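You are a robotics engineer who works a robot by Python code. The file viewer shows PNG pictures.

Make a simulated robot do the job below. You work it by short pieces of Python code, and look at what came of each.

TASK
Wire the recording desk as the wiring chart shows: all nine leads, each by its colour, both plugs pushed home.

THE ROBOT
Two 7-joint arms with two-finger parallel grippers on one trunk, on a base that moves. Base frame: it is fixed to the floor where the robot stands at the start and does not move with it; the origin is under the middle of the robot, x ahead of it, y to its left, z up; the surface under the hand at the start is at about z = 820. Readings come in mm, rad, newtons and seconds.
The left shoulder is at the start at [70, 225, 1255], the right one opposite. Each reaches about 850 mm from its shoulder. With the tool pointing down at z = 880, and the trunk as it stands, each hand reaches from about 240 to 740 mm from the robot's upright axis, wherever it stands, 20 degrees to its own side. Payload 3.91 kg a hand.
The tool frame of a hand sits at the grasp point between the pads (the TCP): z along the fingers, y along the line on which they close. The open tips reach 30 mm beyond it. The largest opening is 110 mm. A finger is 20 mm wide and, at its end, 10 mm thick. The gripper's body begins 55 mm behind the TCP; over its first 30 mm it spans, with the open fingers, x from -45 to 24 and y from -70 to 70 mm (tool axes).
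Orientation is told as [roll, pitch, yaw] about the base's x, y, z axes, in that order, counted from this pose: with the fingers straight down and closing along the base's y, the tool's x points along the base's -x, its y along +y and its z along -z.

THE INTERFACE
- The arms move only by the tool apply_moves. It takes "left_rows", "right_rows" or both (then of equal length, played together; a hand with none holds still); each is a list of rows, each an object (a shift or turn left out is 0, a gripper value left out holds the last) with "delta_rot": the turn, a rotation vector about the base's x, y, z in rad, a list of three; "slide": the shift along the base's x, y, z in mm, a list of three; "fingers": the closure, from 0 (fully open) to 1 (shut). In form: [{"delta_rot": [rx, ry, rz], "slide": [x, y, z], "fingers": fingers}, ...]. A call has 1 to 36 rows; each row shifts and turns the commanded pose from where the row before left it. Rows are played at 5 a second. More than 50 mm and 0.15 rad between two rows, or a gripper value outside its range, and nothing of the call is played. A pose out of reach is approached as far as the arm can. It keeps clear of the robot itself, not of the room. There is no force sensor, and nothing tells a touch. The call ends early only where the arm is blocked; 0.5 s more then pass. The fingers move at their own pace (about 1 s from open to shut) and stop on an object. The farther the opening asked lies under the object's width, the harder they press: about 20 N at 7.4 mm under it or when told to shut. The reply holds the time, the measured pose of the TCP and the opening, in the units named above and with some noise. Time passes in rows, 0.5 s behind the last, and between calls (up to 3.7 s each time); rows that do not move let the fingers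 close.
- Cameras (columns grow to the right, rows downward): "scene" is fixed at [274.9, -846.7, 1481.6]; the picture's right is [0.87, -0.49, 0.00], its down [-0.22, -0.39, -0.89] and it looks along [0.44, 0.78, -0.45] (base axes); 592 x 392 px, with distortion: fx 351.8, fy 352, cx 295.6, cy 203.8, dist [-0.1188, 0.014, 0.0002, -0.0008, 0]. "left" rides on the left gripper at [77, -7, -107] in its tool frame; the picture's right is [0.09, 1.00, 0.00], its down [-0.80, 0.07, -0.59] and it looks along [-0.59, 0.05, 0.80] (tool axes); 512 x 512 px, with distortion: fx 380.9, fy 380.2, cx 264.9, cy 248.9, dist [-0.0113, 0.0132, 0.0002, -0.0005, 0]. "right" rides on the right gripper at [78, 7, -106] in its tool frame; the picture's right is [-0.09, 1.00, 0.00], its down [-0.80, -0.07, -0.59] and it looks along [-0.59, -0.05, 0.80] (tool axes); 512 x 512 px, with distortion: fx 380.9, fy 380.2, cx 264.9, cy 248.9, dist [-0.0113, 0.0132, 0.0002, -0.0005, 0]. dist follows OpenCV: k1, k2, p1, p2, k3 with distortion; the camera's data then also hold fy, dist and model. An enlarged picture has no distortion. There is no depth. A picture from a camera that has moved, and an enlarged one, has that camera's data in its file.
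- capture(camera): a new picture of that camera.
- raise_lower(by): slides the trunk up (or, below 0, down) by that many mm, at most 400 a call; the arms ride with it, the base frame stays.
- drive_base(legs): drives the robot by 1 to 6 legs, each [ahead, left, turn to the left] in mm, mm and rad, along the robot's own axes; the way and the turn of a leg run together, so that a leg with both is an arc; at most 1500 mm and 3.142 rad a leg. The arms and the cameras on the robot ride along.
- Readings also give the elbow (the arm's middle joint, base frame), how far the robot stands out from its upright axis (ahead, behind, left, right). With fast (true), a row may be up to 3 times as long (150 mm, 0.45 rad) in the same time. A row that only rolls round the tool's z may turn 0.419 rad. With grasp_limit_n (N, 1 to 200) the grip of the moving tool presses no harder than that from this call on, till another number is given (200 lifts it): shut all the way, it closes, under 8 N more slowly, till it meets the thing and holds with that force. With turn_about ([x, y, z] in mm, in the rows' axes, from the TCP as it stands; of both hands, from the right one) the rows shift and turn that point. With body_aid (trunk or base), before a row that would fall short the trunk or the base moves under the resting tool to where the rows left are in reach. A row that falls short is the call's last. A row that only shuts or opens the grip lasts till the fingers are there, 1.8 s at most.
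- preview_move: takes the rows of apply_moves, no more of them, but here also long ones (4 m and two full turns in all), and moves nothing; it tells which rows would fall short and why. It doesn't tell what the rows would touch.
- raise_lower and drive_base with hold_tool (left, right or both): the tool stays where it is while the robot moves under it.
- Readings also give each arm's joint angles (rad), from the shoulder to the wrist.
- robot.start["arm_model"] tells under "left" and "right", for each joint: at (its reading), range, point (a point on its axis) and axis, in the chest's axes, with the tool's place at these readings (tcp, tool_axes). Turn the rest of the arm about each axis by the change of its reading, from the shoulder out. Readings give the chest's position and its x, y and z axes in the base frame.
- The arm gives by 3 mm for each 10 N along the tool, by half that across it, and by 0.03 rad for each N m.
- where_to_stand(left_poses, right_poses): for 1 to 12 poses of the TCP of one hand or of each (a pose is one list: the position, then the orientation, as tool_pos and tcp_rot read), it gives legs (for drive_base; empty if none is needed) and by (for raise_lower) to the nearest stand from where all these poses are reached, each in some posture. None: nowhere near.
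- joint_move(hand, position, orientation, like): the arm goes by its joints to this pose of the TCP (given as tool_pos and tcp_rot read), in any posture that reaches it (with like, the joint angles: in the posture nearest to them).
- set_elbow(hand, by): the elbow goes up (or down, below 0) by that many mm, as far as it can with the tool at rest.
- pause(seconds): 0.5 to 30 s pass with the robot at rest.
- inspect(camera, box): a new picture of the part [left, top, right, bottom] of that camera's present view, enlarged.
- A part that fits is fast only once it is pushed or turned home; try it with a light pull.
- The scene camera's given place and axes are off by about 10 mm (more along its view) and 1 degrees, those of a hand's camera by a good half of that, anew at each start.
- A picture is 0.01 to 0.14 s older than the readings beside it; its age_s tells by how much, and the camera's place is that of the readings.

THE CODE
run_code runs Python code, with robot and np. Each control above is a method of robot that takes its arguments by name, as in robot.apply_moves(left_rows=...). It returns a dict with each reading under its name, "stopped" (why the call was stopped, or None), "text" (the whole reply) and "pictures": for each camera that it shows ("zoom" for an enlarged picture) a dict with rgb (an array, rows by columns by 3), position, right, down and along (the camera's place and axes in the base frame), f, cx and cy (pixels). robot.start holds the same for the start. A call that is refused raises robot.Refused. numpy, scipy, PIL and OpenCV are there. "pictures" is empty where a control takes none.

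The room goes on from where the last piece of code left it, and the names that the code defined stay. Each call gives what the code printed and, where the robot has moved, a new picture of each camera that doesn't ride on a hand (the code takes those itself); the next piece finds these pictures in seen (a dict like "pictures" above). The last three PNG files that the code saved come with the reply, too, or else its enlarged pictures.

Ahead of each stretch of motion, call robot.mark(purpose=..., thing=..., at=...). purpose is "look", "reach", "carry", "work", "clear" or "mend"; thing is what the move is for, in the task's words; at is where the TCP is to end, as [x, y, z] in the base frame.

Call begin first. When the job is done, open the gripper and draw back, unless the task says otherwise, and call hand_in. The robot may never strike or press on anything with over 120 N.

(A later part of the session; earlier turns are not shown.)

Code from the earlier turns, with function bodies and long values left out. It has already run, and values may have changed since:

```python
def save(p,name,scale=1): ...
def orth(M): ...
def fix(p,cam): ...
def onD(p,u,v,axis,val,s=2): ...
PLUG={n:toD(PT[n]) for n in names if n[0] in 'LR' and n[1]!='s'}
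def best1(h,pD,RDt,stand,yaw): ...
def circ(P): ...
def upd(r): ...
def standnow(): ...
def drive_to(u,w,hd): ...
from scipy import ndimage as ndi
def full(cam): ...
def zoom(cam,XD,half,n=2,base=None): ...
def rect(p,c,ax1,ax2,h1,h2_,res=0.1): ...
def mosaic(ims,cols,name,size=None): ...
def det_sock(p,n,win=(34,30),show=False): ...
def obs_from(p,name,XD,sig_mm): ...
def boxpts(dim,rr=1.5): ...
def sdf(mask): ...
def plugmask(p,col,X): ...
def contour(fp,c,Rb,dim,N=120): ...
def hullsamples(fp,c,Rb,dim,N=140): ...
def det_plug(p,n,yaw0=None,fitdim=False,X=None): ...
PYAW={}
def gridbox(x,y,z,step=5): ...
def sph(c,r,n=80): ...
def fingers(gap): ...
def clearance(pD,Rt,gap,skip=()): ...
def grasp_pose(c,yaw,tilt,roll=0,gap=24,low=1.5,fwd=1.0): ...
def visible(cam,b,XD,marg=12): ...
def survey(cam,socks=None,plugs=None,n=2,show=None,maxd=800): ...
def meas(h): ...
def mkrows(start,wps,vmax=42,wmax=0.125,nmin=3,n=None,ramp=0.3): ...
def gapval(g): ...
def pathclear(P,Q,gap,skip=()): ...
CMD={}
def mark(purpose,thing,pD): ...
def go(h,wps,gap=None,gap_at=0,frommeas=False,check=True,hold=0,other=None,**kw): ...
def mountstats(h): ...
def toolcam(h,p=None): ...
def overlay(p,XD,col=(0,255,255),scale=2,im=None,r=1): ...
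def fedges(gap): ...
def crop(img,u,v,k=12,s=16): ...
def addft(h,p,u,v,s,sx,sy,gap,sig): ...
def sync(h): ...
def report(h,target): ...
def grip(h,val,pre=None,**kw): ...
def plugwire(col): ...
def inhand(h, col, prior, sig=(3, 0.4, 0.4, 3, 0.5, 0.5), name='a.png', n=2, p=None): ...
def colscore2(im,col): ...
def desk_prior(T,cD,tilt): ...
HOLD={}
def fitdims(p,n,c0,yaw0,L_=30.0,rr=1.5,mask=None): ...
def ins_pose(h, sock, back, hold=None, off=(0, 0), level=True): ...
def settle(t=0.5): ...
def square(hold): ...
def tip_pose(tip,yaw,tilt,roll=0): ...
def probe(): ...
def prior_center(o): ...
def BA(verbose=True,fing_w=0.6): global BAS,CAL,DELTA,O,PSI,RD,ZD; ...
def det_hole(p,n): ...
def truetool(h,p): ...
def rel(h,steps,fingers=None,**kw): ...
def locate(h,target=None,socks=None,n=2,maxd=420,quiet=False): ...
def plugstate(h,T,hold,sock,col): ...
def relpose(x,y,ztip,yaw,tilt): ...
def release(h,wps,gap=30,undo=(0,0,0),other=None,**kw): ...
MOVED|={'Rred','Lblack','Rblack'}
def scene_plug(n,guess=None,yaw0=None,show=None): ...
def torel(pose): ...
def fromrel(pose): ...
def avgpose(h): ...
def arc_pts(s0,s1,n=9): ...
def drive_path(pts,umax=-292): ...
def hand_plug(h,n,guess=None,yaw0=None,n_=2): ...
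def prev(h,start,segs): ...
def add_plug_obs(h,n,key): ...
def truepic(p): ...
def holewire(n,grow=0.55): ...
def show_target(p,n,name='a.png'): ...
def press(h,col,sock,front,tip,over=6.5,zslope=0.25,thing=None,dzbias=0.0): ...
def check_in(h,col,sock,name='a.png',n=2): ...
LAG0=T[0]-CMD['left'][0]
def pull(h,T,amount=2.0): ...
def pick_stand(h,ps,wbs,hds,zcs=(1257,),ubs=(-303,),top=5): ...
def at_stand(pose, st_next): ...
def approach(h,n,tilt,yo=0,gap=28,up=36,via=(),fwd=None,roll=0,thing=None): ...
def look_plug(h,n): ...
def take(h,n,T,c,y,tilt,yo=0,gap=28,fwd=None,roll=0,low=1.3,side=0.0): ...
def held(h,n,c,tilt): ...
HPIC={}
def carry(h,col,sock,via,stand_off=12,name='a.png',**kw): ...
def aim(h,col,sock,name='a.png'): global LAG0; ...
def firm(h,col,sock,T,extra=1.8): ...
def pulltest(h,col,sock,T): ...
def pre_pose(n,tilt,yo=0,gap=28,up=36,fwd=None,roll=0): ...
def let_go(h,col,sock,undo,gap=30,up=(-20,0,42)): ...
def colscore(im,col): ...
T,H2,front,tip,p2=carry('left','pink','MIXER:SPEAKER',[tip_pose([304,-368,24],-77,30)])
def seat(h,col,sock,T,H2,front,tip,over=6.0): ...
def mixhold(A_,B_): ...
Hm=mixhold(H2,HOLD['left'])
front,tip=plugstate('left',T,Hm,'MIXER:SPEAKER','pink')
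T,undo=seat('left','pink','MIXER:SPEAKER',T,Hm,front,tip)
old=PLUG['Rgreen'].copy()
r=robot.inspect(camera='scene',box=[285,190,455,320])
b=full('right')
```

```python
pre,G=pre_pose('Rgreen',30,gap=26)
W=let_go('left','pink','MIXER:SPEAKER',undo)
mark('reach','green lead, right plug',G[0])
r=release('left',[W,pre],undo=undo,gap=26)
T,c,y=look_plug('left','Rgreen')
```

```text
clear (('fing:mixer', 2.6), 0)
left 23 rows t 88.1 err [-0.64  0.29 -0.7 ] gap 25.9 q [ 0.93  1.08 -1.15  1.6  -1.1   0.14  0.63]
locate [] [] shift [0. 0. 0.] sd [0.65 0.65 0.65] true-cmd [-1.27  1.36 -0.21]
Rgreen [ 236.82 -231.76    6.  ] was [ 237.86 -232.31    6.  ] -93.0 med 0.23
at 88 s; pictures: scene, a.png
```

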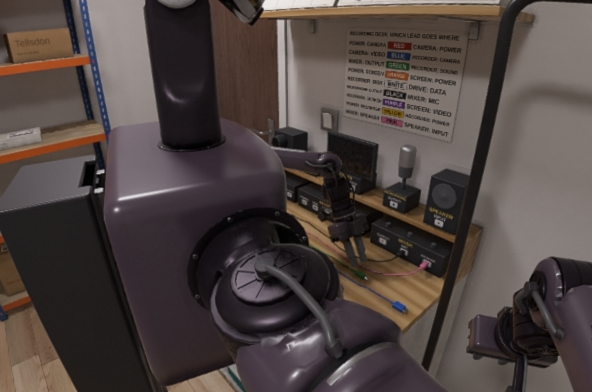

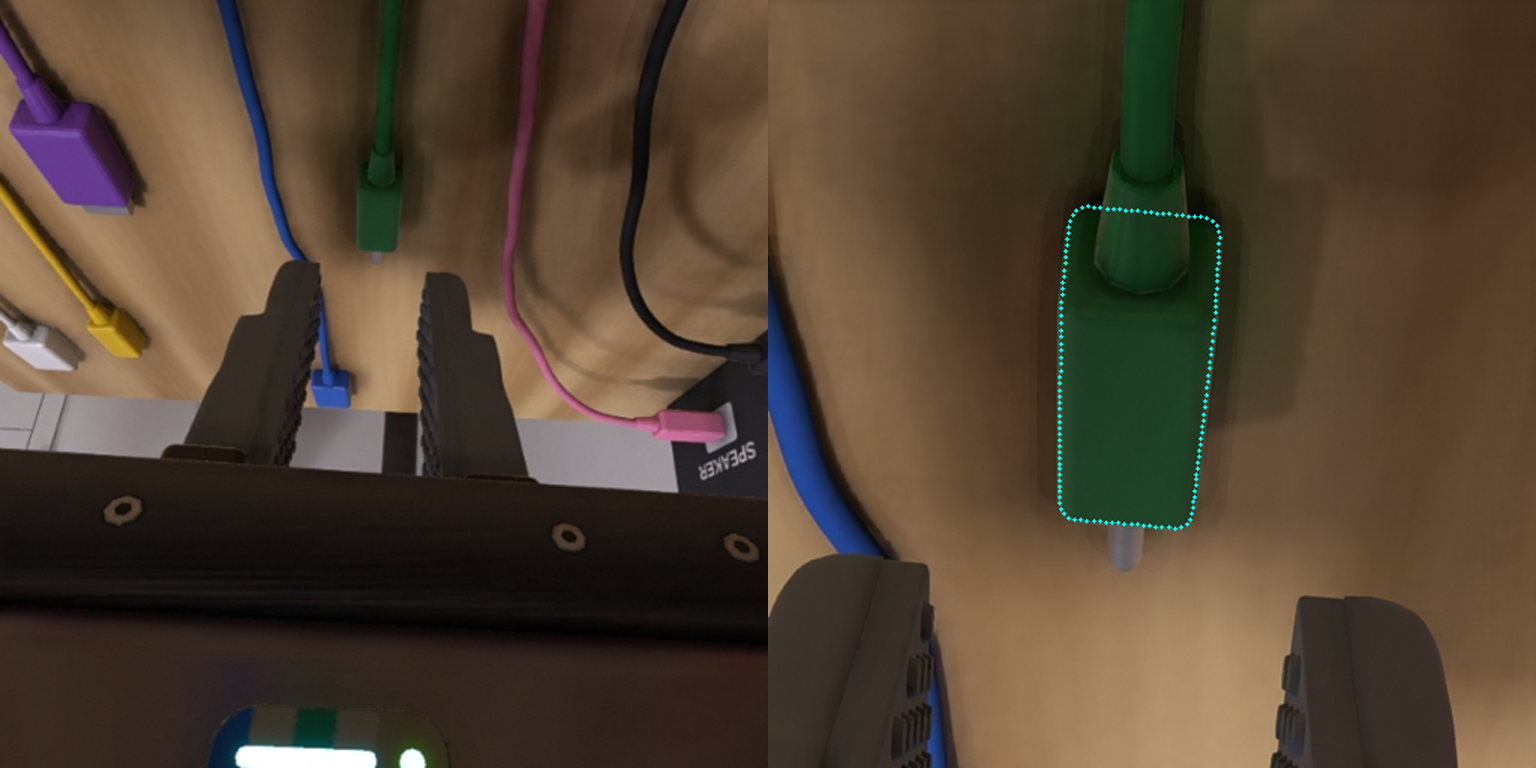

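```python
_cs4=colscore
def colscore(im,col):
    if col=='green':
        f=ndi.gaussian_filter(im.astype(float),(0.7,0.7,0))+1; r,g,b=f[...,0],f[...,1],f[...,2]; return np.minimum(g-1.25*r,g-1.2*b)
    return _cs4(im,col)
c,y,im,q=hand_plug('left','Rgreen')
T=take('left','Rgreen',T,c,y,30,gap=26,fwd=2.0)
```

```text
Rgreen [ 236.81 -231.67    6.  ] was [ 237.86 -232.31    6.  ] -92.9 med 0.06
(('body:mixer', 103.8), 4)
t 90.0 gap 12.3
locate [] [] shift [0. 0. 0.] sd [0.65 0.65 0.65] true-cmd [ 1.61 -1.04  0.62]
inhand shift [ 1.3  -0.01  0.33  0.2  -0.28  0.04] c [ 1.65 -0.01 29.69] med 0.09
tip ahead of plug centre 1.6, above 0.6
at 90 s; pictures: scene, a.png
```

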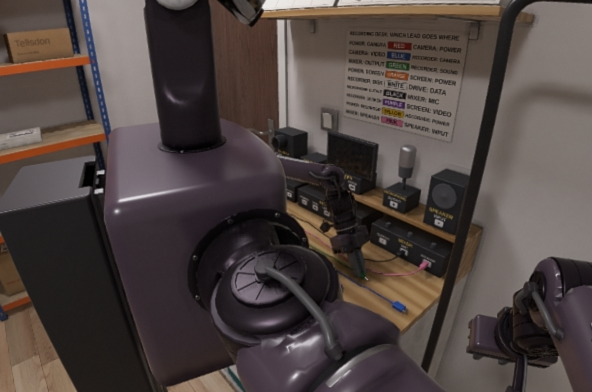

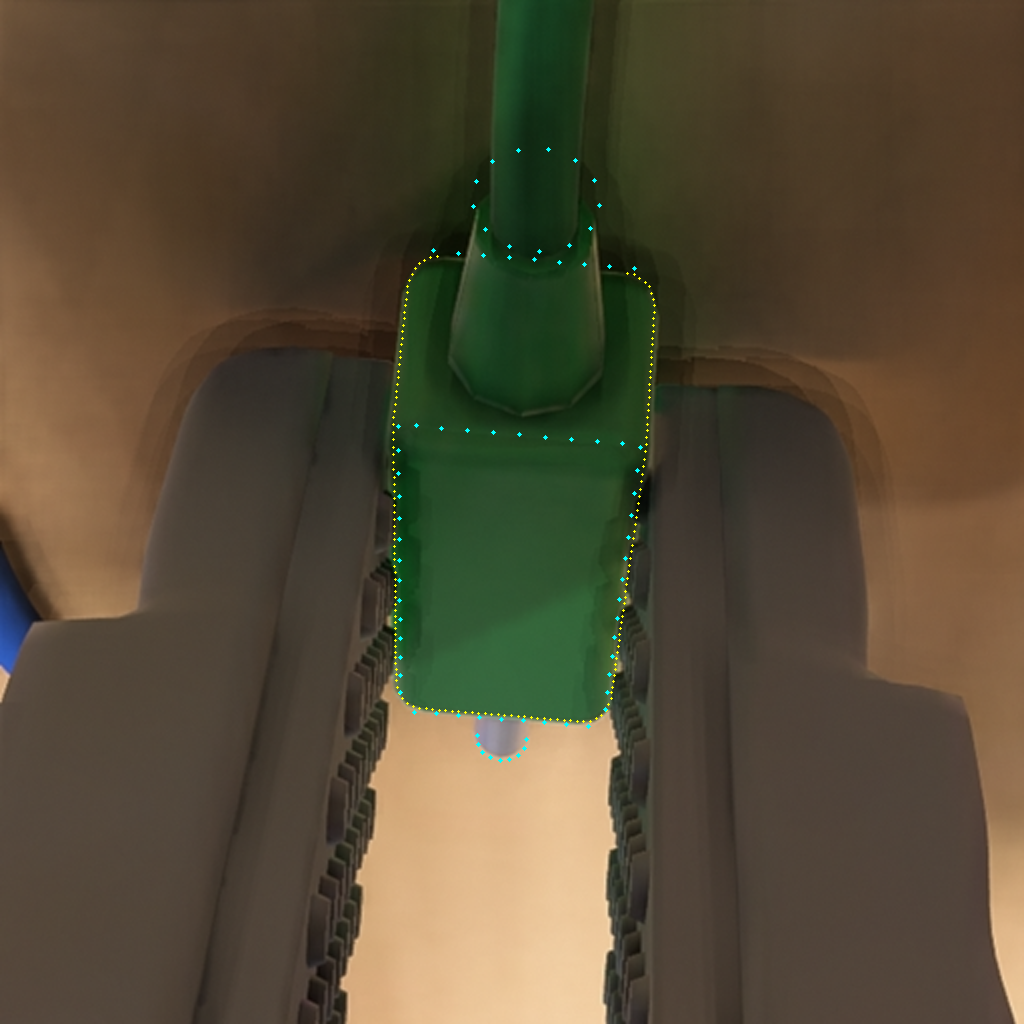

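```python
T,H2,front,tip,p2=carry('left','green','MIXER:OUTPUT',[tip_pose([250,-226,34],-78,30),tip_pose([305,-205,42],-40,30)])
plugstate('left',T,HOLD['left'],'MIXER:OUTPUT','green')
```

```text
path (('fing:mixer', 30.7), 18) pin max u 388.0 min z 6.9
left 20 rows t 94.1 err [-0.6  -1.23 -0.05] [ 0.3  -0.02  0.09] gap 12.3 q [ 0.84  0.88 -1.02  1.54 -1.01 -0.77  2.08]
locate [('RECORDER:SOUND', [-0.1, -0.0]), ('MIXER:OUTPUT', [-0.0, -0.0])] [] shift [ 0.18 -0.38 -0.22] sd [0.31 0.22 0.22] true-cmd [-0.6  -1.22 -0.89]
inhand shift [ 0.03  0.02  0.23  0.17 -0.23 -0.08] c [ 1.52  0.01 29.51] med 0.09
front [-26.53  -0.99  -0.56] pin tip [-12.54  -0.96  -0.49] yaw 0.1 pitch(up) 0.3 roll 0.5
front [-26.56  -0.99  -0.85] pin tip [-12.56  -0.94  -0.83] yaw 0.2 pitch(up) 0.1 roll 0.3
at 94 s; pictures: scene, a.png
```

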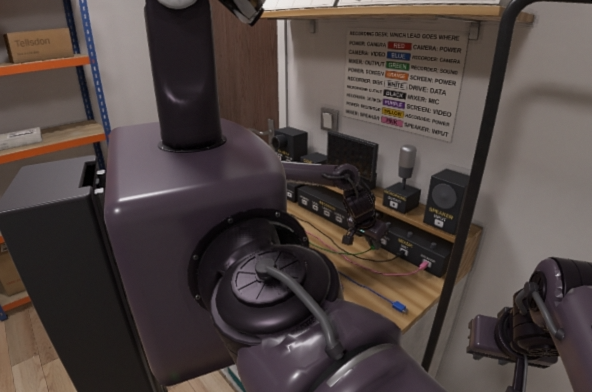

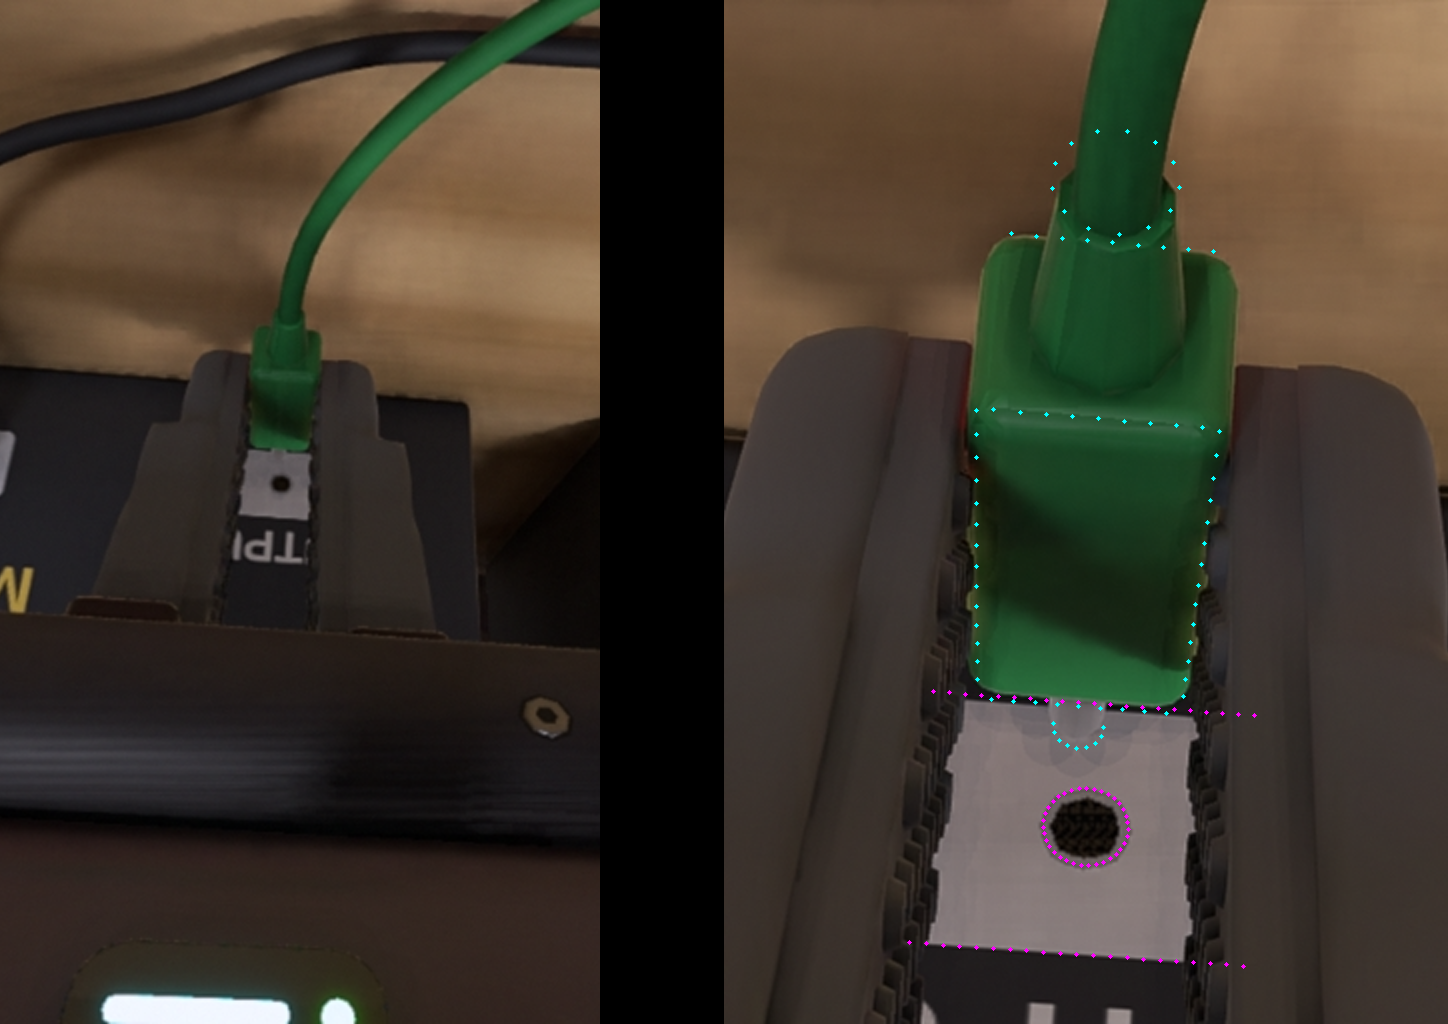

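```python
def mixed(h,T,H2,sock,col):
    Hm=mixhold(H2,HOLD[h]); Hm[0][1]=H2[0][1]; return (Hm,)+plugstate(h,T,Hm,sock,col)
T,undo=seat('left','green','MIXER:OUTPUT',T,*mixed('left',T,H2,'MIXER:OUTPUT','green'))
```

```text
front [-26.55  -0.98  -0.7 ] pin tip [-12.55  -0.94  -0.66] yaw 0.1 pitch(up) 0.2 roll 0.4
t 96.2 gap 12.3 read-cmd [-5.34 -0.32  1.48]
locate [] [('MIXER:OUTPUT', None)] shift [0. 0. 0.] sd [0.65 0.65 0.65] true-cmd [-5.1   0.05  1.4 ]
front [0.9  1.27 0.66] pin tip [14.9   1.29  0.65] yaw 0.1 pitch(up) -0.0 roll 0.4
lag [-4.5   1.27  2.29]
t 96.7 gap 12.3 read-cmd [-7.04 -0.35  2.03]
extra press: reading moved [ 0.1  -0.02  0.1 ] seen [-0.7  -0.42 -0.48] lag [-6.9   0.86  2.37]
front [0.2  0.85 0.18] pin tip [14.2   0.84  0.12] yaw -0.0 pitch(up) -0.2 roll 0.5
t 97.6 gap 12.2 read-cmd [ 1.64 -0.4  -0.78]
pull [-8.9   0.    2.51] reading moved [-0.22 -0.06 -0.3 ]
after pull seen [-0.44 -0.06  0.76] lag [1.32 0.79 0.36]
at 98 s; pictures: scene, a.png
```

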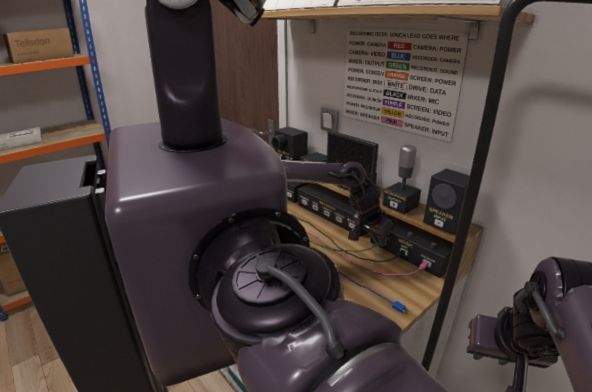

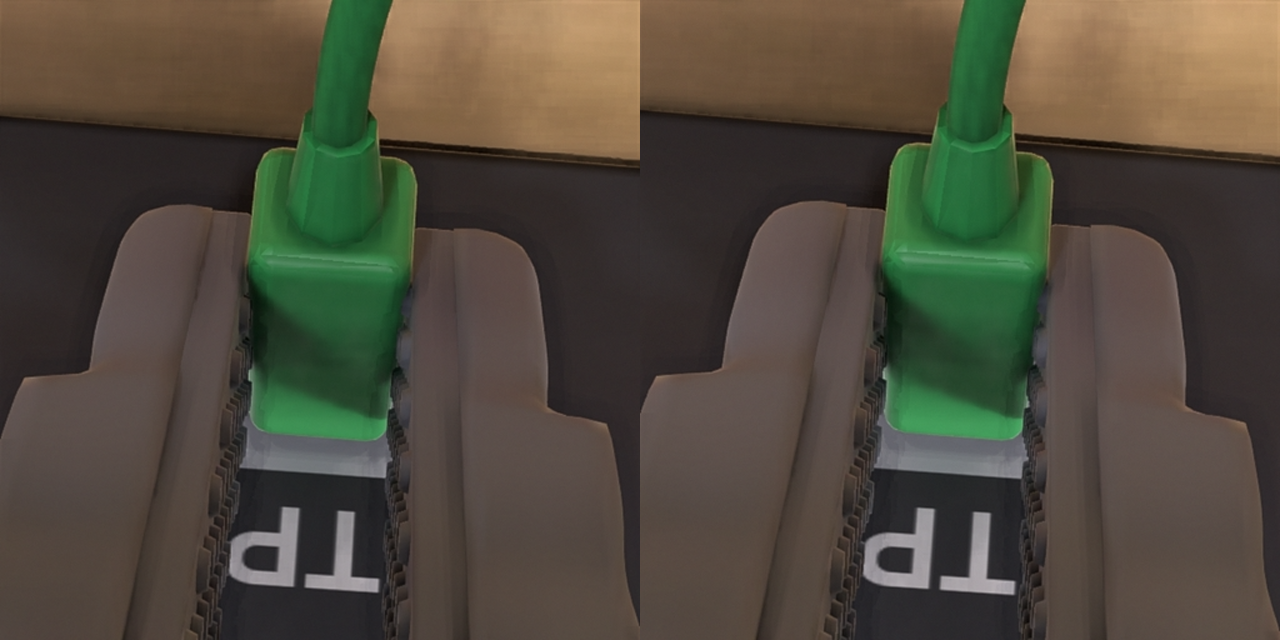

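```python
PLUG['Lpink']=np.array([297,195,6.]); PLUG['Lblack']=np.array([332,265,6.]); PLUG['Lgreen']=np.array([265,315,6.]); MOVED|={'Lpink','Lblack','Lgreen'}
pick_stand('right',[('Lpink',90,30),('SPEAKER:INPUT',0,30),('Lblack',90,30),('MICROPHONE:OUTPUT',0,30),('Lgreen',90,30),('RECORDER:SOUND',0,30)],(0,50,100,150,200),(15,22,29,36),top=8)
```

```text
(0.5, -303, 150, 22, 1257, [0.71, 0.53, 0.62, 0.5, 0.71, 0.52])
(0.47, -303, 100, 22, 1257, [0.7, 0.53, 0.48, 0.47, 0.7, 0.53])
(0.44, -303, 200, 29, 1257, [0.59, 0.44, 0.72, 0.51, 0.59, 0.46])
(0.43, -303, 50, 29, 1257, [0.73, 0.51, 0.52, 0.43, 0.7, 0.46])
(0.43, -303, 100, 29, 1257, [0.69, 0.52, 0.67, 0.46, 0.72, 0.43])
(0.43, -303, 150, 29, 1257, [0.63, 0.53, 0.71, 0.49, 0.69, 0.43])
(0.42, -303, 150, 15, 1257, [0.68, 0.55, 0.42, 0.51, 0.68, 0.62])
(0.41, -303, 200, 22, 1257, [0.7, 0.41, 0.69, 0.51, 0.71, 0.54])
at 98 s; pictures: none, as the robot has not moved
```

```python
IDL=relpose(440,220,170,-45,30)
W=let_go('left','green','MIXER:OUTPUT',undo)
mark('clear','green lead, plug in MIXER: OUTPUT',IDL[0])
r=release('left',[W,IDL],undo=undo,gap=28)
b=full('left'); save(b,'l.png',2)
mark('reach','pink lead, left plug',grasp_pose(PLUG['Lpink'],90,30)[0])
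r=drive_path([(-340,-85,3),(-306,140,22)])
b=full('right'); save(b,'r.png',2)
r=robot.inspect(camera='scene',box=[190,170,460,340]); ZZ=r['pictures']['zoom']; save(ZZ,'a.png',2)
```

```text
clear (('fing:mixer', 3.8), 0)
left 17 rows t 101.4 err [ 0.8  -0.68  0.2 ] gap 27.9 q [ 0.79  1.41 -0.77  2.27 -1.13 -0.08  1.55]
stand [-305.46  136.99   21.81 1255.2 ] t 105.0
left kept-avg [1.43 0.87 1.14]
right kept-avg [ 0.43  0.47 -0.85]
at 105 s; pictures: scene, l.png, r.png, a.png
```

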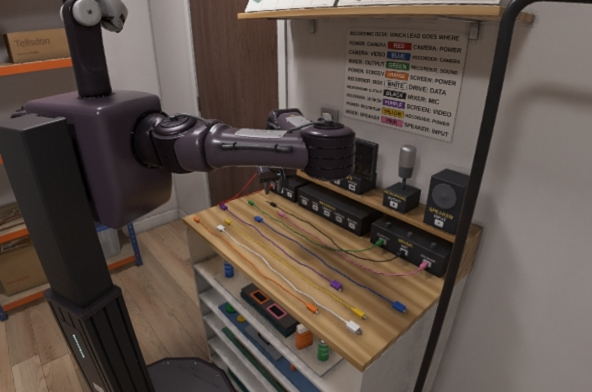

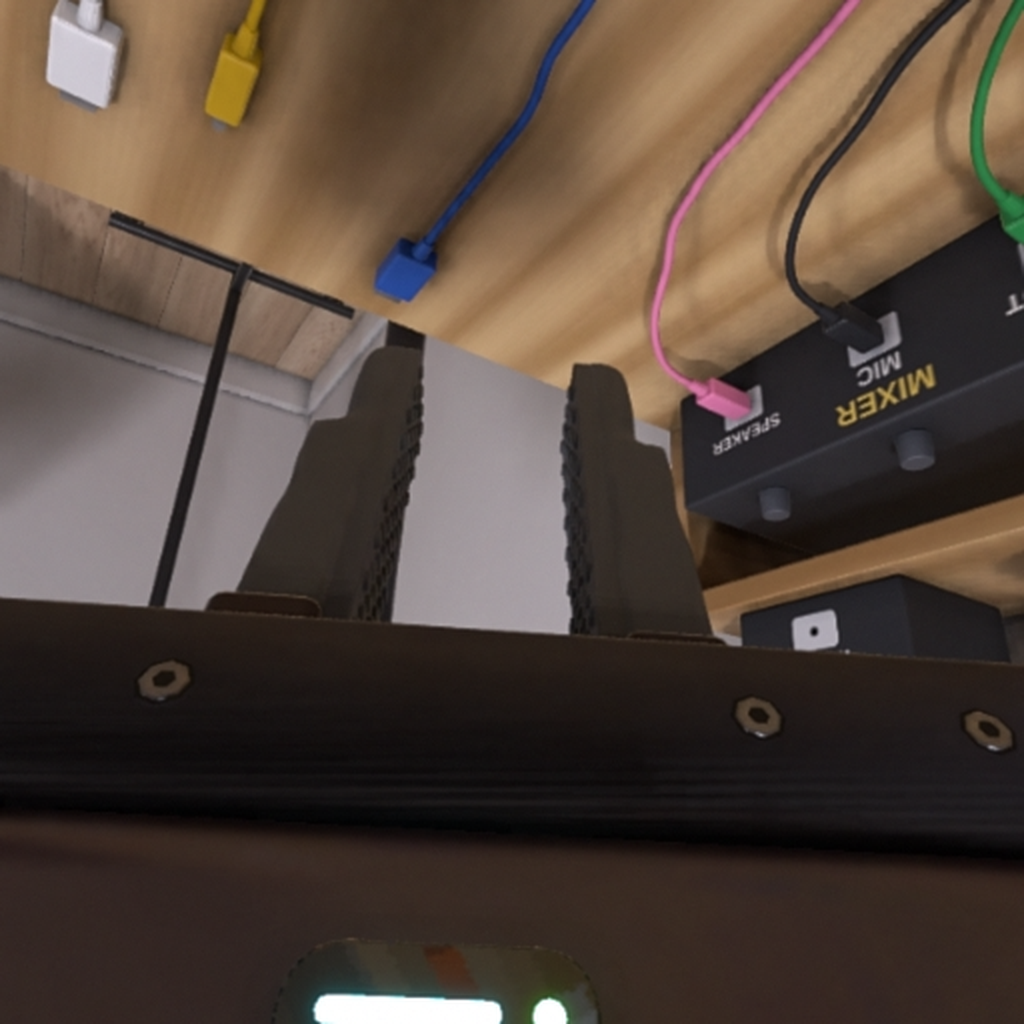

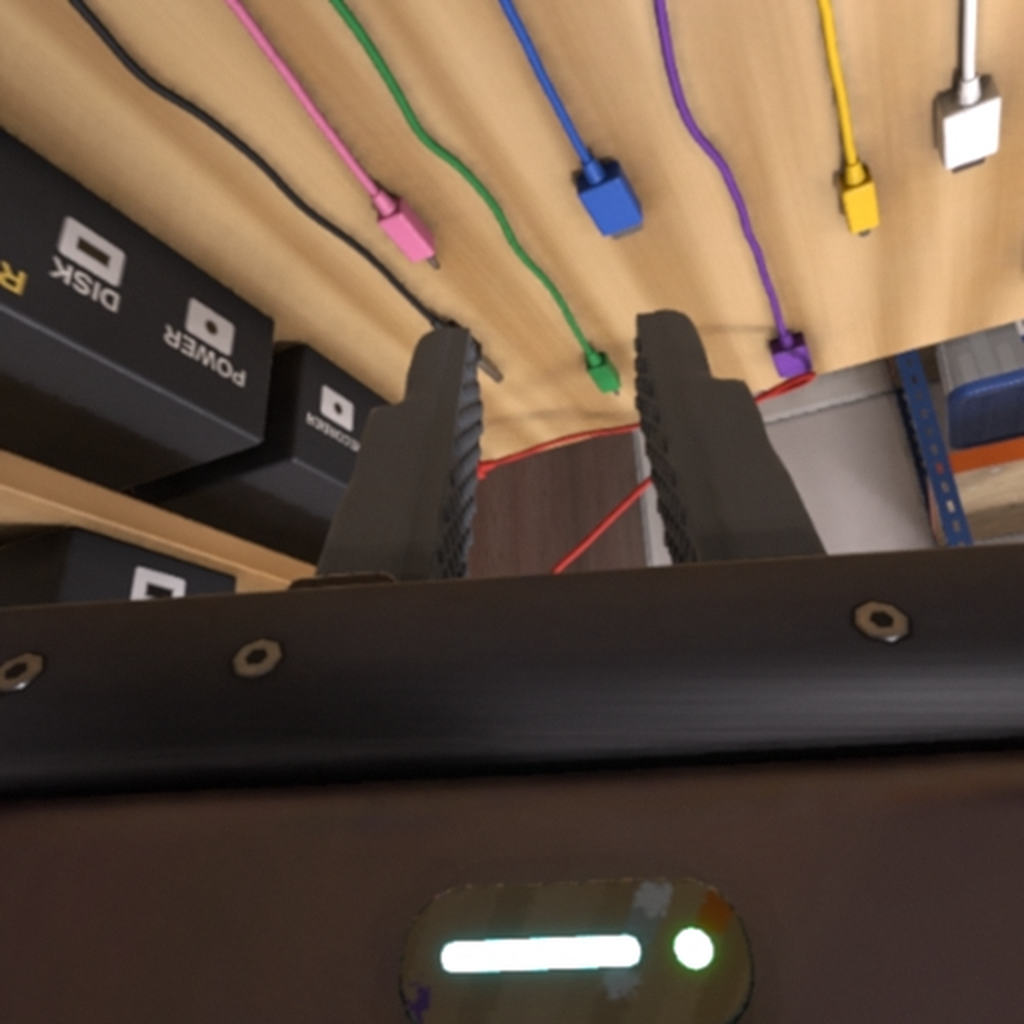

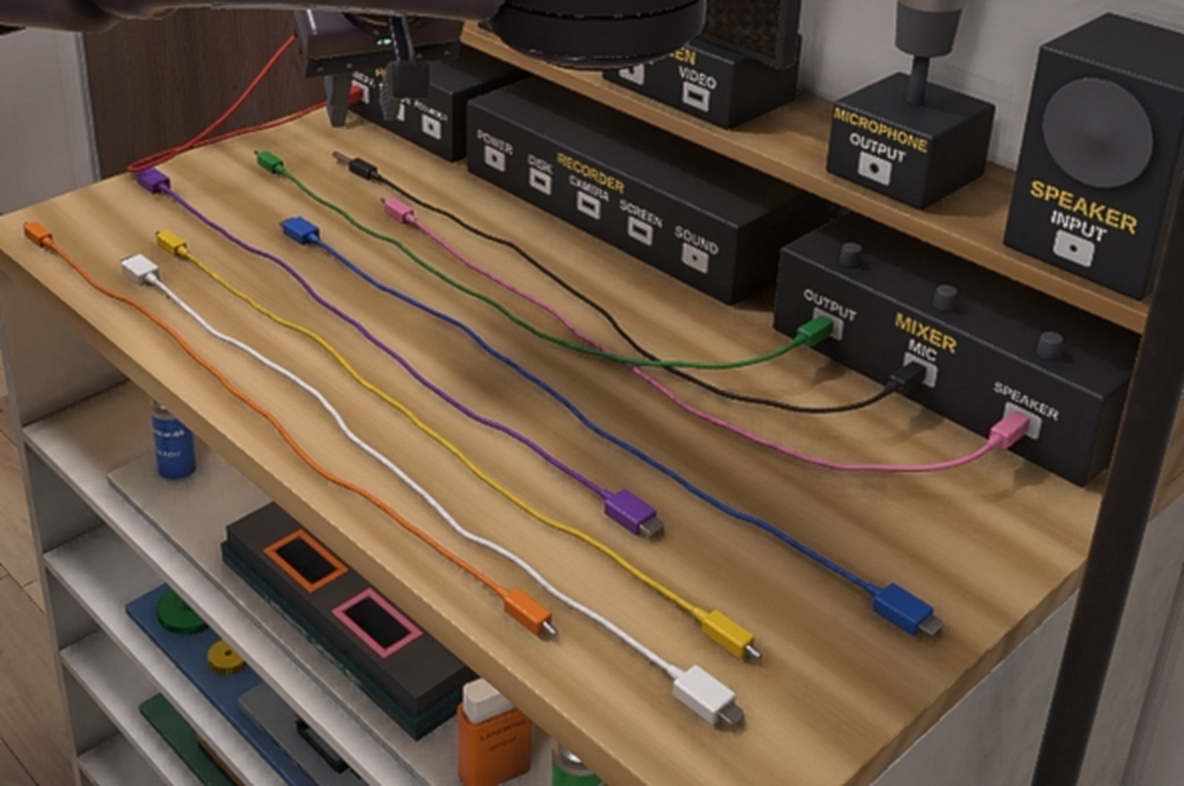

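```python
T,b=locate('right'); fb=fix(b,'right'); FZZ=fix(ZZ,'scene')
for n,uv in (('Lpink',(405,230)),('Lgreen',(601,370))):
    c,y,im,q=hand_plug('right',n,guess=onD(fb,*uv,2,6),yaw0=90); PLUG[n]=c; PYAW[n]=y
im=scene_plug('Lblack',onD(FZZ,362,168,2,6),yaw0=90)
survey('right',socks=[],maxd=520); BA(verbose=False)
CMD['right']=truetool('right',b)
T,c,y=approach('right','Lpink',30,gap=26)
```

```text
locate [('RECORDER:POWER', [-0.4, -0.2]), ('RECORDER:DISK', [0.4, 0.3])] [] shift [0.14 0.46 0.22] sd [0.48 0.38 0.44] true-cmd [0.14 0.47 0.25]
Lpink [298.21 196.2    6.  ] was [298.59 193.64   6.  ] 85.6 med 0.08
Lgreen [267.52 352.23   6.  ] was [267.69 346.57   6.  ] 85.6 med 0.1
Lblack [324.58 281.83   6.  ] 82.7 0.89
right [('Lblue', [0.73, -0.56], 89.5), ('Lpurple', [0.89, -0.48], 88.9), ('Lwhite', None), ('Lyellow', [0.68, -0.59], 90.2)]
ZD 819.76+-0.45 psi 12.187+-0.034 uU 435.09 zL 29.65 zU 149.46 O [546.68 -48.87 819.76] sd uL 0.25 rms 0.35 142 worst [('MIXER:MIC', 'left', 58.6, 1.4), ('POWER:CAMERA', 'right', 16.3, 1.2)]
clear at grasp [('body:rec', 49.0), ('body:shelf', 66.2)]
path (('fing:desk', 37.3), 7)
right 8 rows t 106.8 err [ 0.7  -0.24 -0.15] [-0.03  0.1   0.25] gap 26.4 q [ 1.52  0.84 -1.96  1.5  -0.67  0.22  1.17]
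locate [('POWER:RECORDER', [-0.6, 0.5]), ('RECORDER:POWER', [0.5, -0.2])] [] shift [0.18 0.47 0.39] sd [0.31 0.31 0.28] true-cmd [-0.03  0.24 -0.98]
Lpink [297.62 196.54   6.  ] was [298.36 196.39   5.76] 86.8 med 0.14
at 107 s; pictures: scene, a.png
```

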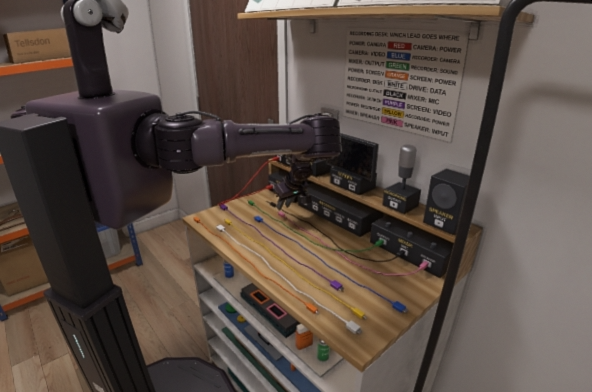

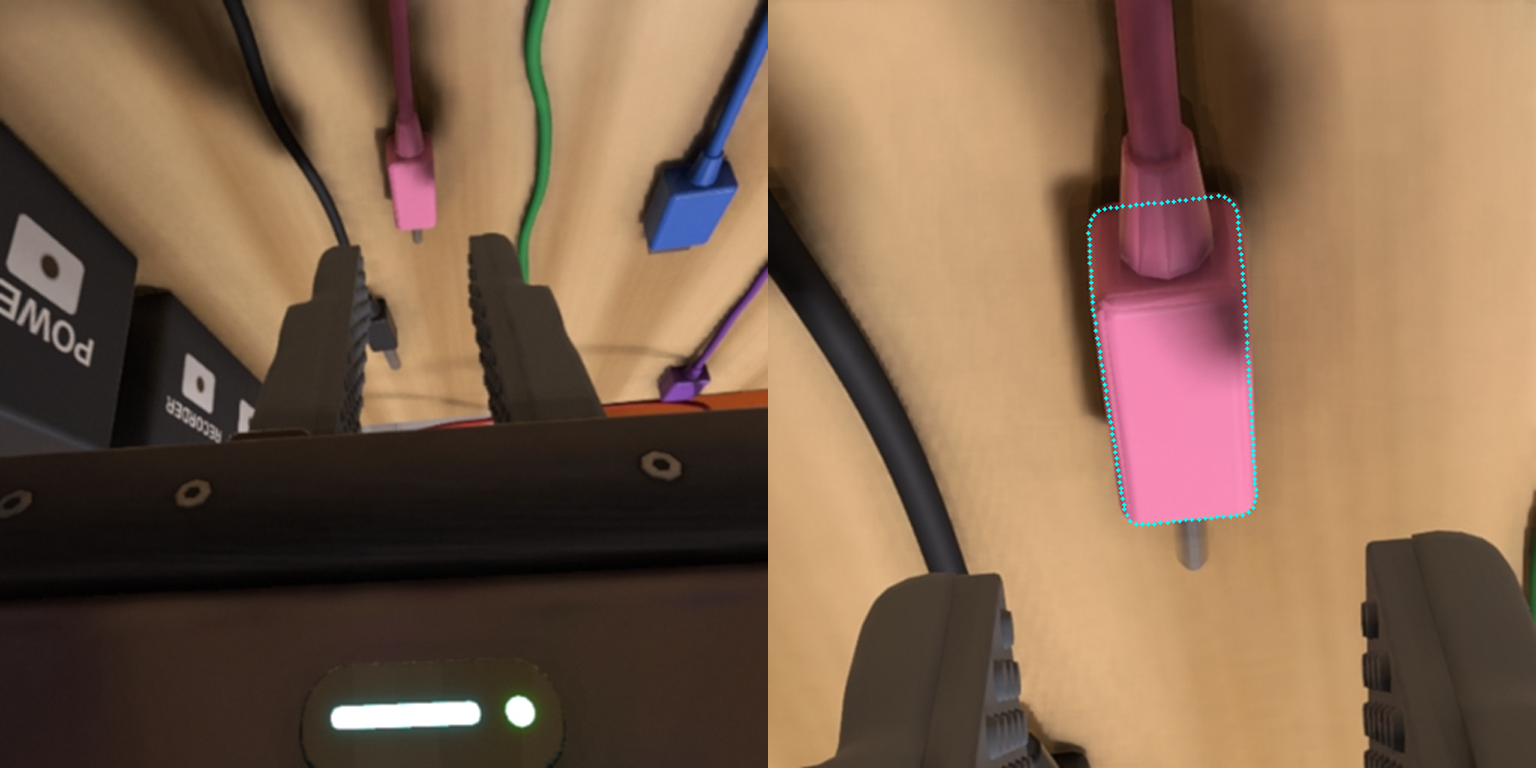

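```python
T=take('right','Lpink',T,c,y,30,gap=26,fwd=2.0)
```

```text
(('body:rec', 48.9), 4)
t 108.6 gap 12.1
locate [] [] shift [0. 0. 0.] sd [0.65 0.65 0.65] true-cmd [ 0.09 -0.8  -1.12]
inhand shift [-0.89  0.04 -0.47 -0.13  1.54  0.09] c [ 1.56  0.04 28.65] med 0.21
tip ahead of plug centre 2.0, above -0.3
at 109 s; pictures: scene, a.png
```

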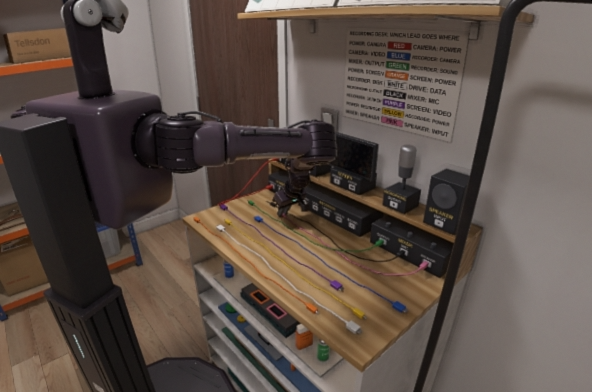

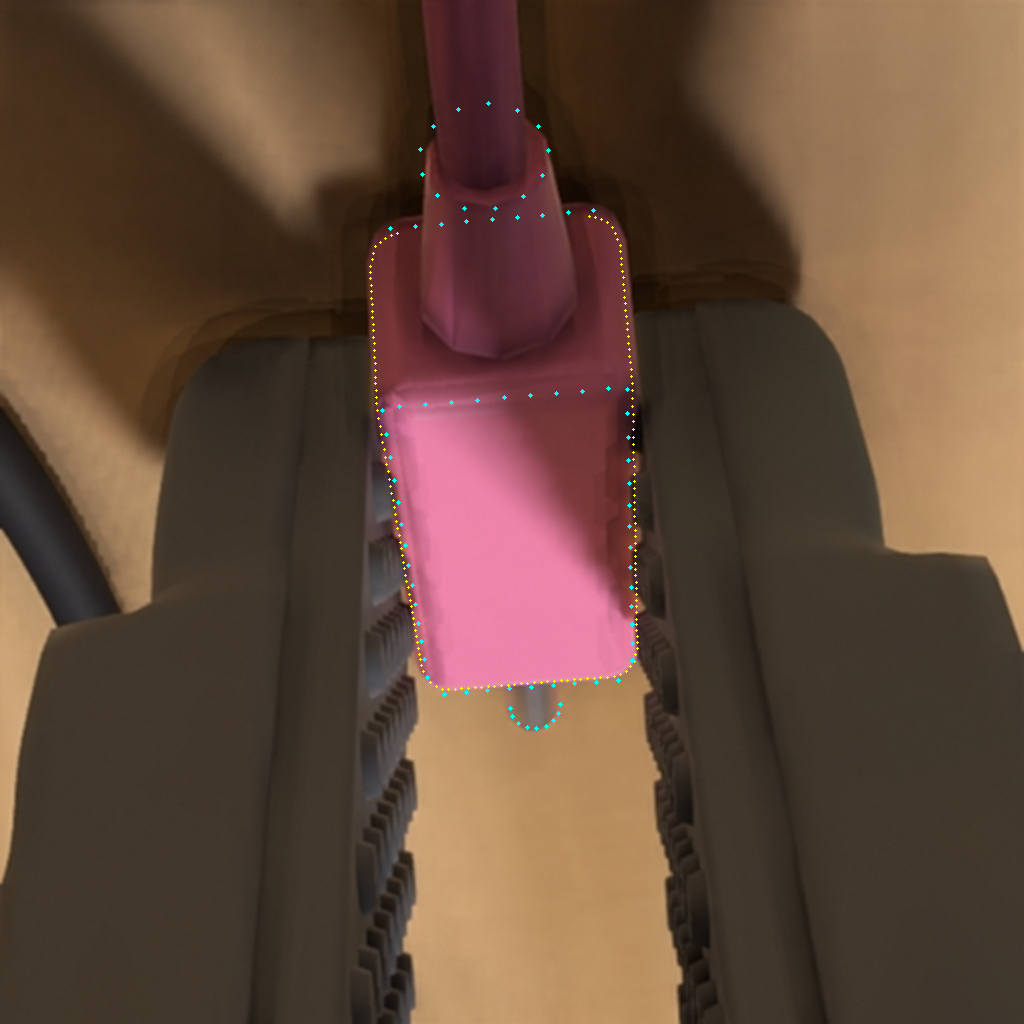

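```python
_c2=colscore2
def colscore2(im,col):
    if col=='pink':
        f=ndi.gaussian_filter(im.astype(float),(0.7,0.7,0))+1; r,g,b=f[...,0],f[...,1],f[...,2]; return np.minimum(b-0.92*g,r-1.4*g)
    return _c2(im,col)
Hh,_=inhand('right','pink',desk_prior(T,np.r_[PLUG['Lpink'][:2],6],30),sig=(2,.4,.5,3,1.0,.5),p=HPIC['right'],name=None); HOLD['right']=square(Hh)
T,H2,front,tip,p2=carry('right','pink','SPEAKER:INPUT',[tip_pose([303,180,50],76,30),tip_pose([330,60,150],47,30),tip_pose([362,-140,180],16,30),tip_pose([380,-295,160],2,30)],ramp=0.22)
plugstate('right',T,HOLD['right'],'SPEAKER:INPUT','pink')
r=robot.inspect(camera='scene',box=[190,170,460,340]); save(r['pictures']['zoom'],'b.png',2)
```

```text
inhand shift [-1.85  0.11 -0.08 -0.01  0.22 -0.05] c [ 2.19  0.11 27.83] med 0.08
path (('fing:shelf', 24.1), 19) pin max u 423.1 min z 5.1
right 21 rows t 113.5 err [0.62 0.18 1.41] [-0.25 -0.32  0.16] gap 12.0 q [ 1.68  1.63 -1.77  1.26 -0.95  0.01  1.59]
locate [('SPEAKER:INPUT', [-0.1, 0.0])] [] shift [ 0.03 -0.24  0.07] sd [0.59 0.22 0.35] true-cmd [0.31 0.08 0.73]
inhand shift [-0.57 -0.09  0.08  0.07 -0.56  0.07] c [ 2.65  0.02 27.48] med 0.16
front [-26.16  -0.05   1.06] pin tip [-12.16  -0.01   1.26] yaw 0.2 pitch(up) 0.8 roll -0.2
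front [-25.59   0.02   0.84] pin tip [-11.59   0.04   0.9 ] yaw 0.1 pitch(up) 0.2 roll -0.3
at 114 s; pictures: scene, a.png, b.png
```

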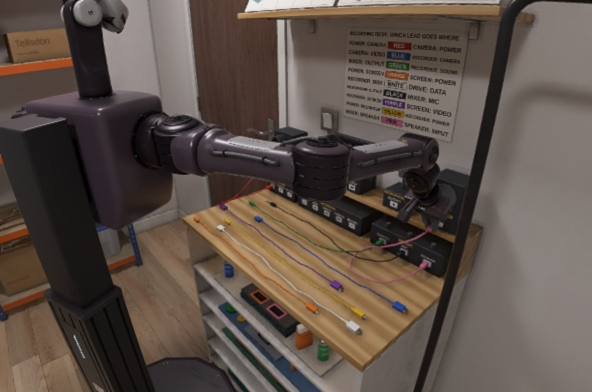

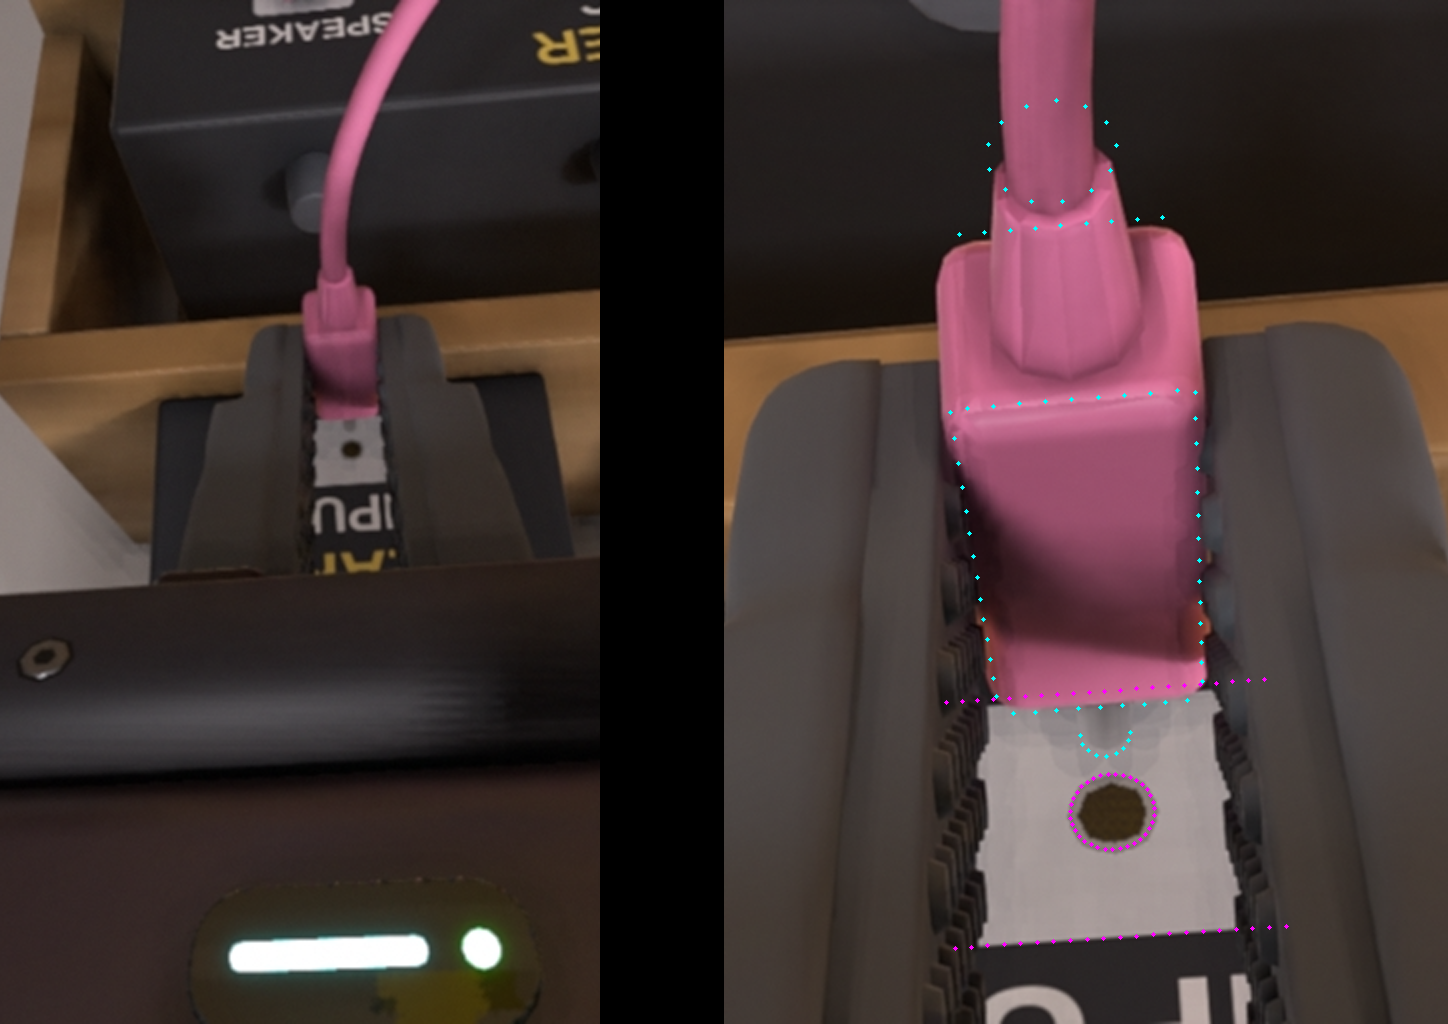

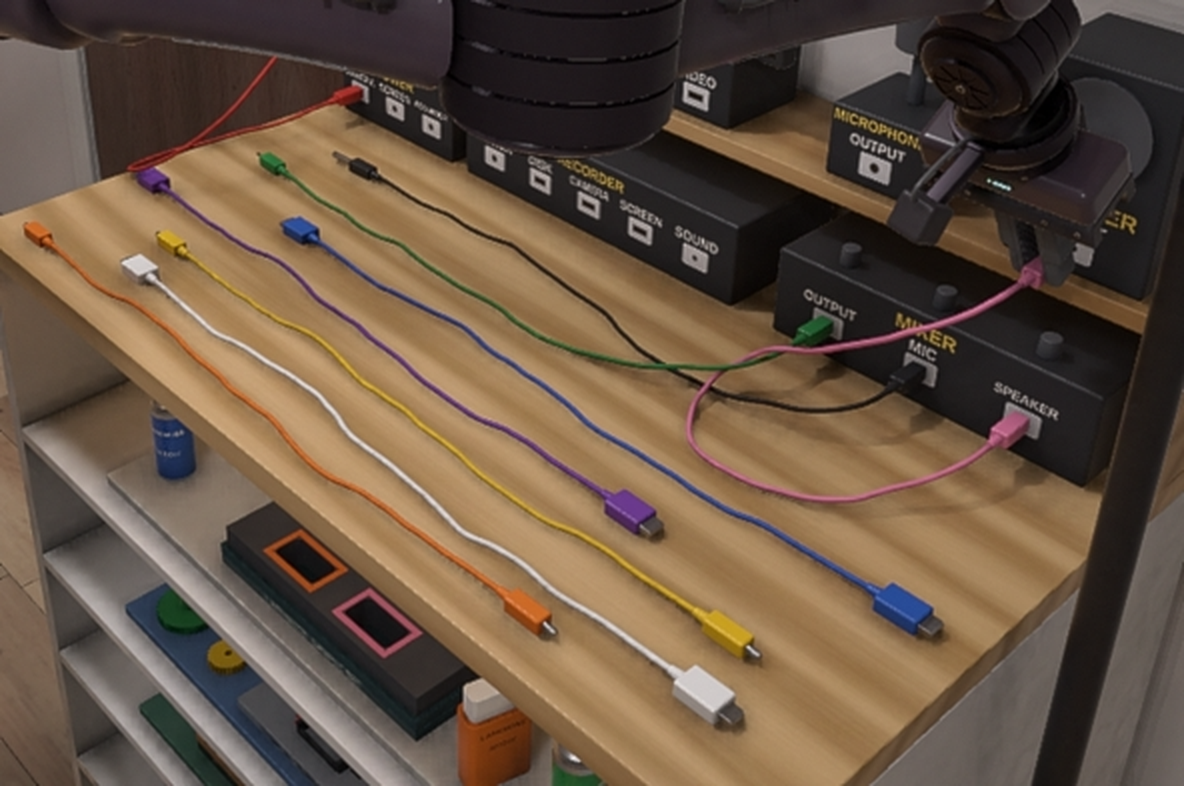

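```python
H2=(np.r_[HOLD['right'][0][0],H2[0][1],HOLD['right'][0][2]],HOLD['right'][1])
T,undo=seat('right','pink','SPEAKER:INPUT',T,*mixed('right',T,H2,'SPEAKER:INPUT','pink'),over=6.5)
```

```text
front [-25.59  -0.07   0.84] pin tip [-11.59  -0.05   0.9 ] yaw 0.1 pitch(up) 0.2 roll -0.3
t 115.6 gap 12.0 read-cmd [-5.08 -0.35  3.51]
locate [] [('SPEAKER:INPUT', None)] shift [0. 0. 0.] sd [0.65 0.65 0.65] true-cmd [-5.29 -0.29  2.67]
front [ 0.26 -0.52  0.12] pin tip [14.26 -0.55  0.09] yaw -0.1 pitch(up) -0.1 roll -0.3
lag [-5.6  -0.37  1.93]
t 116.1 gap 12.0 read-cmd [-6.88 -0.35  3.96]
extra press: reading moved [0. 0. 0.] seen [-0.02 -0.04  0.02] lag [-7.38 -0.36  2.44]
front [ 0.24 -0.56  0.14] pin tip [14.24 -0.6   0.1 ] yaw -0.2 pitch(up) -0.2 roll -0.4
t 117.0 gap 12.0 read-cmd [ 2.21 -0.29  1.09]
pull [-9.38  0.    2.57] reading moved [-0.29  0.06 -0.3 ]
after pull seen [-0.38  0.18  0.12] lag [ 1.39 -0.18 -0.27]
at 117 s; pictures: scene, a.png
```

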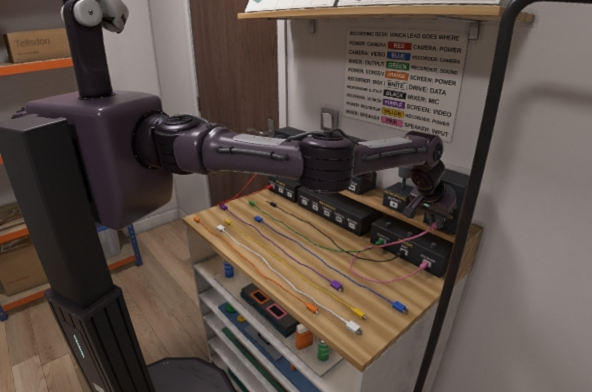

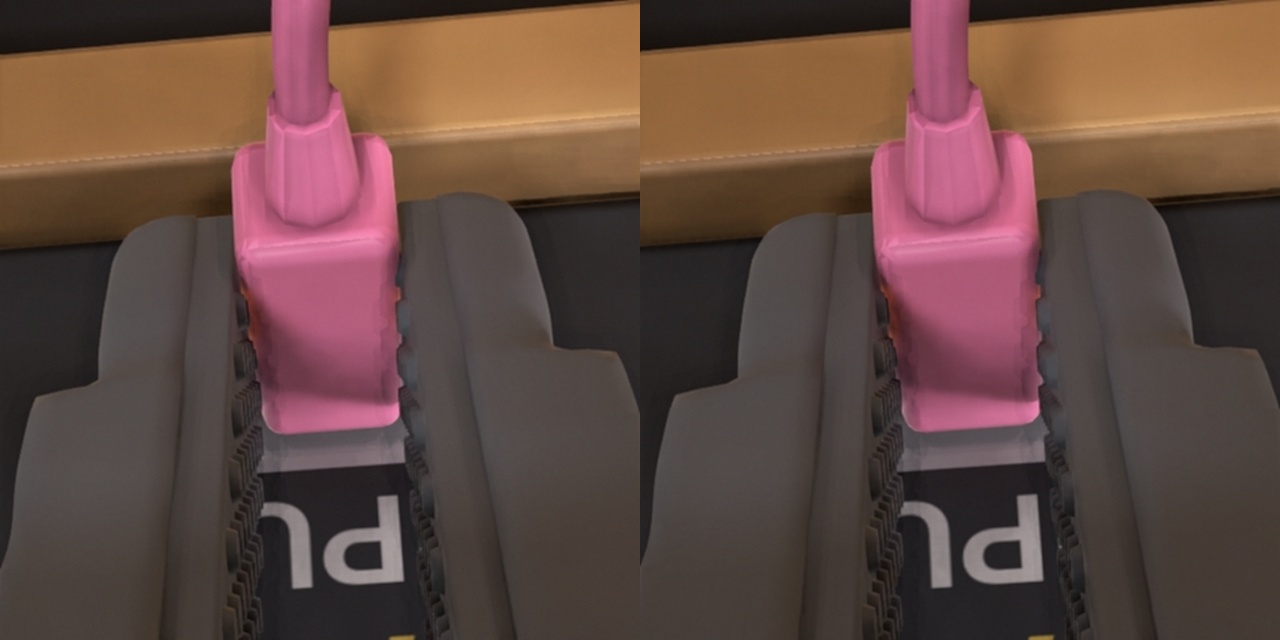

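```python
im=scene_plug('Lgreen')
pre,G=pre_pose('Lgreen',30,gap=28)
W=let_go('right','pink','SPEAKER:INPUT',undo,up=(-24,0,40))
mark('reach','green lead, left plug',G[0])
r=release('right',[W,tip_pose([345,-130,200],25,30),tip_pose([285,200,120],70,30),pre],undo=undo,gap=28,ramp=0.22)
T,c,y=look_plug('right','Lgreen')
```

```text
Lgreen [266.9  348.12   6.  ] 84.2 0.28
clear (('fing:spk', -0.7), 0)
right 29 rows t 123.4 err [-0.68  3.34  1.65] gap 27.7 q [ 1.48  0.46 -1.89  1.34 -0.68  0.09  1.41]
locate [] [] shift [0. 0. 0.] sd [0.65 0.65 0.65] true-cmd [-1.47  2.51  1.04]
Lgreen [265.44 346.92   6.  ] was [266.9  348.12   6.  ] 86.1 med 0.08
at 123 s; pictures: scene, a.png
```

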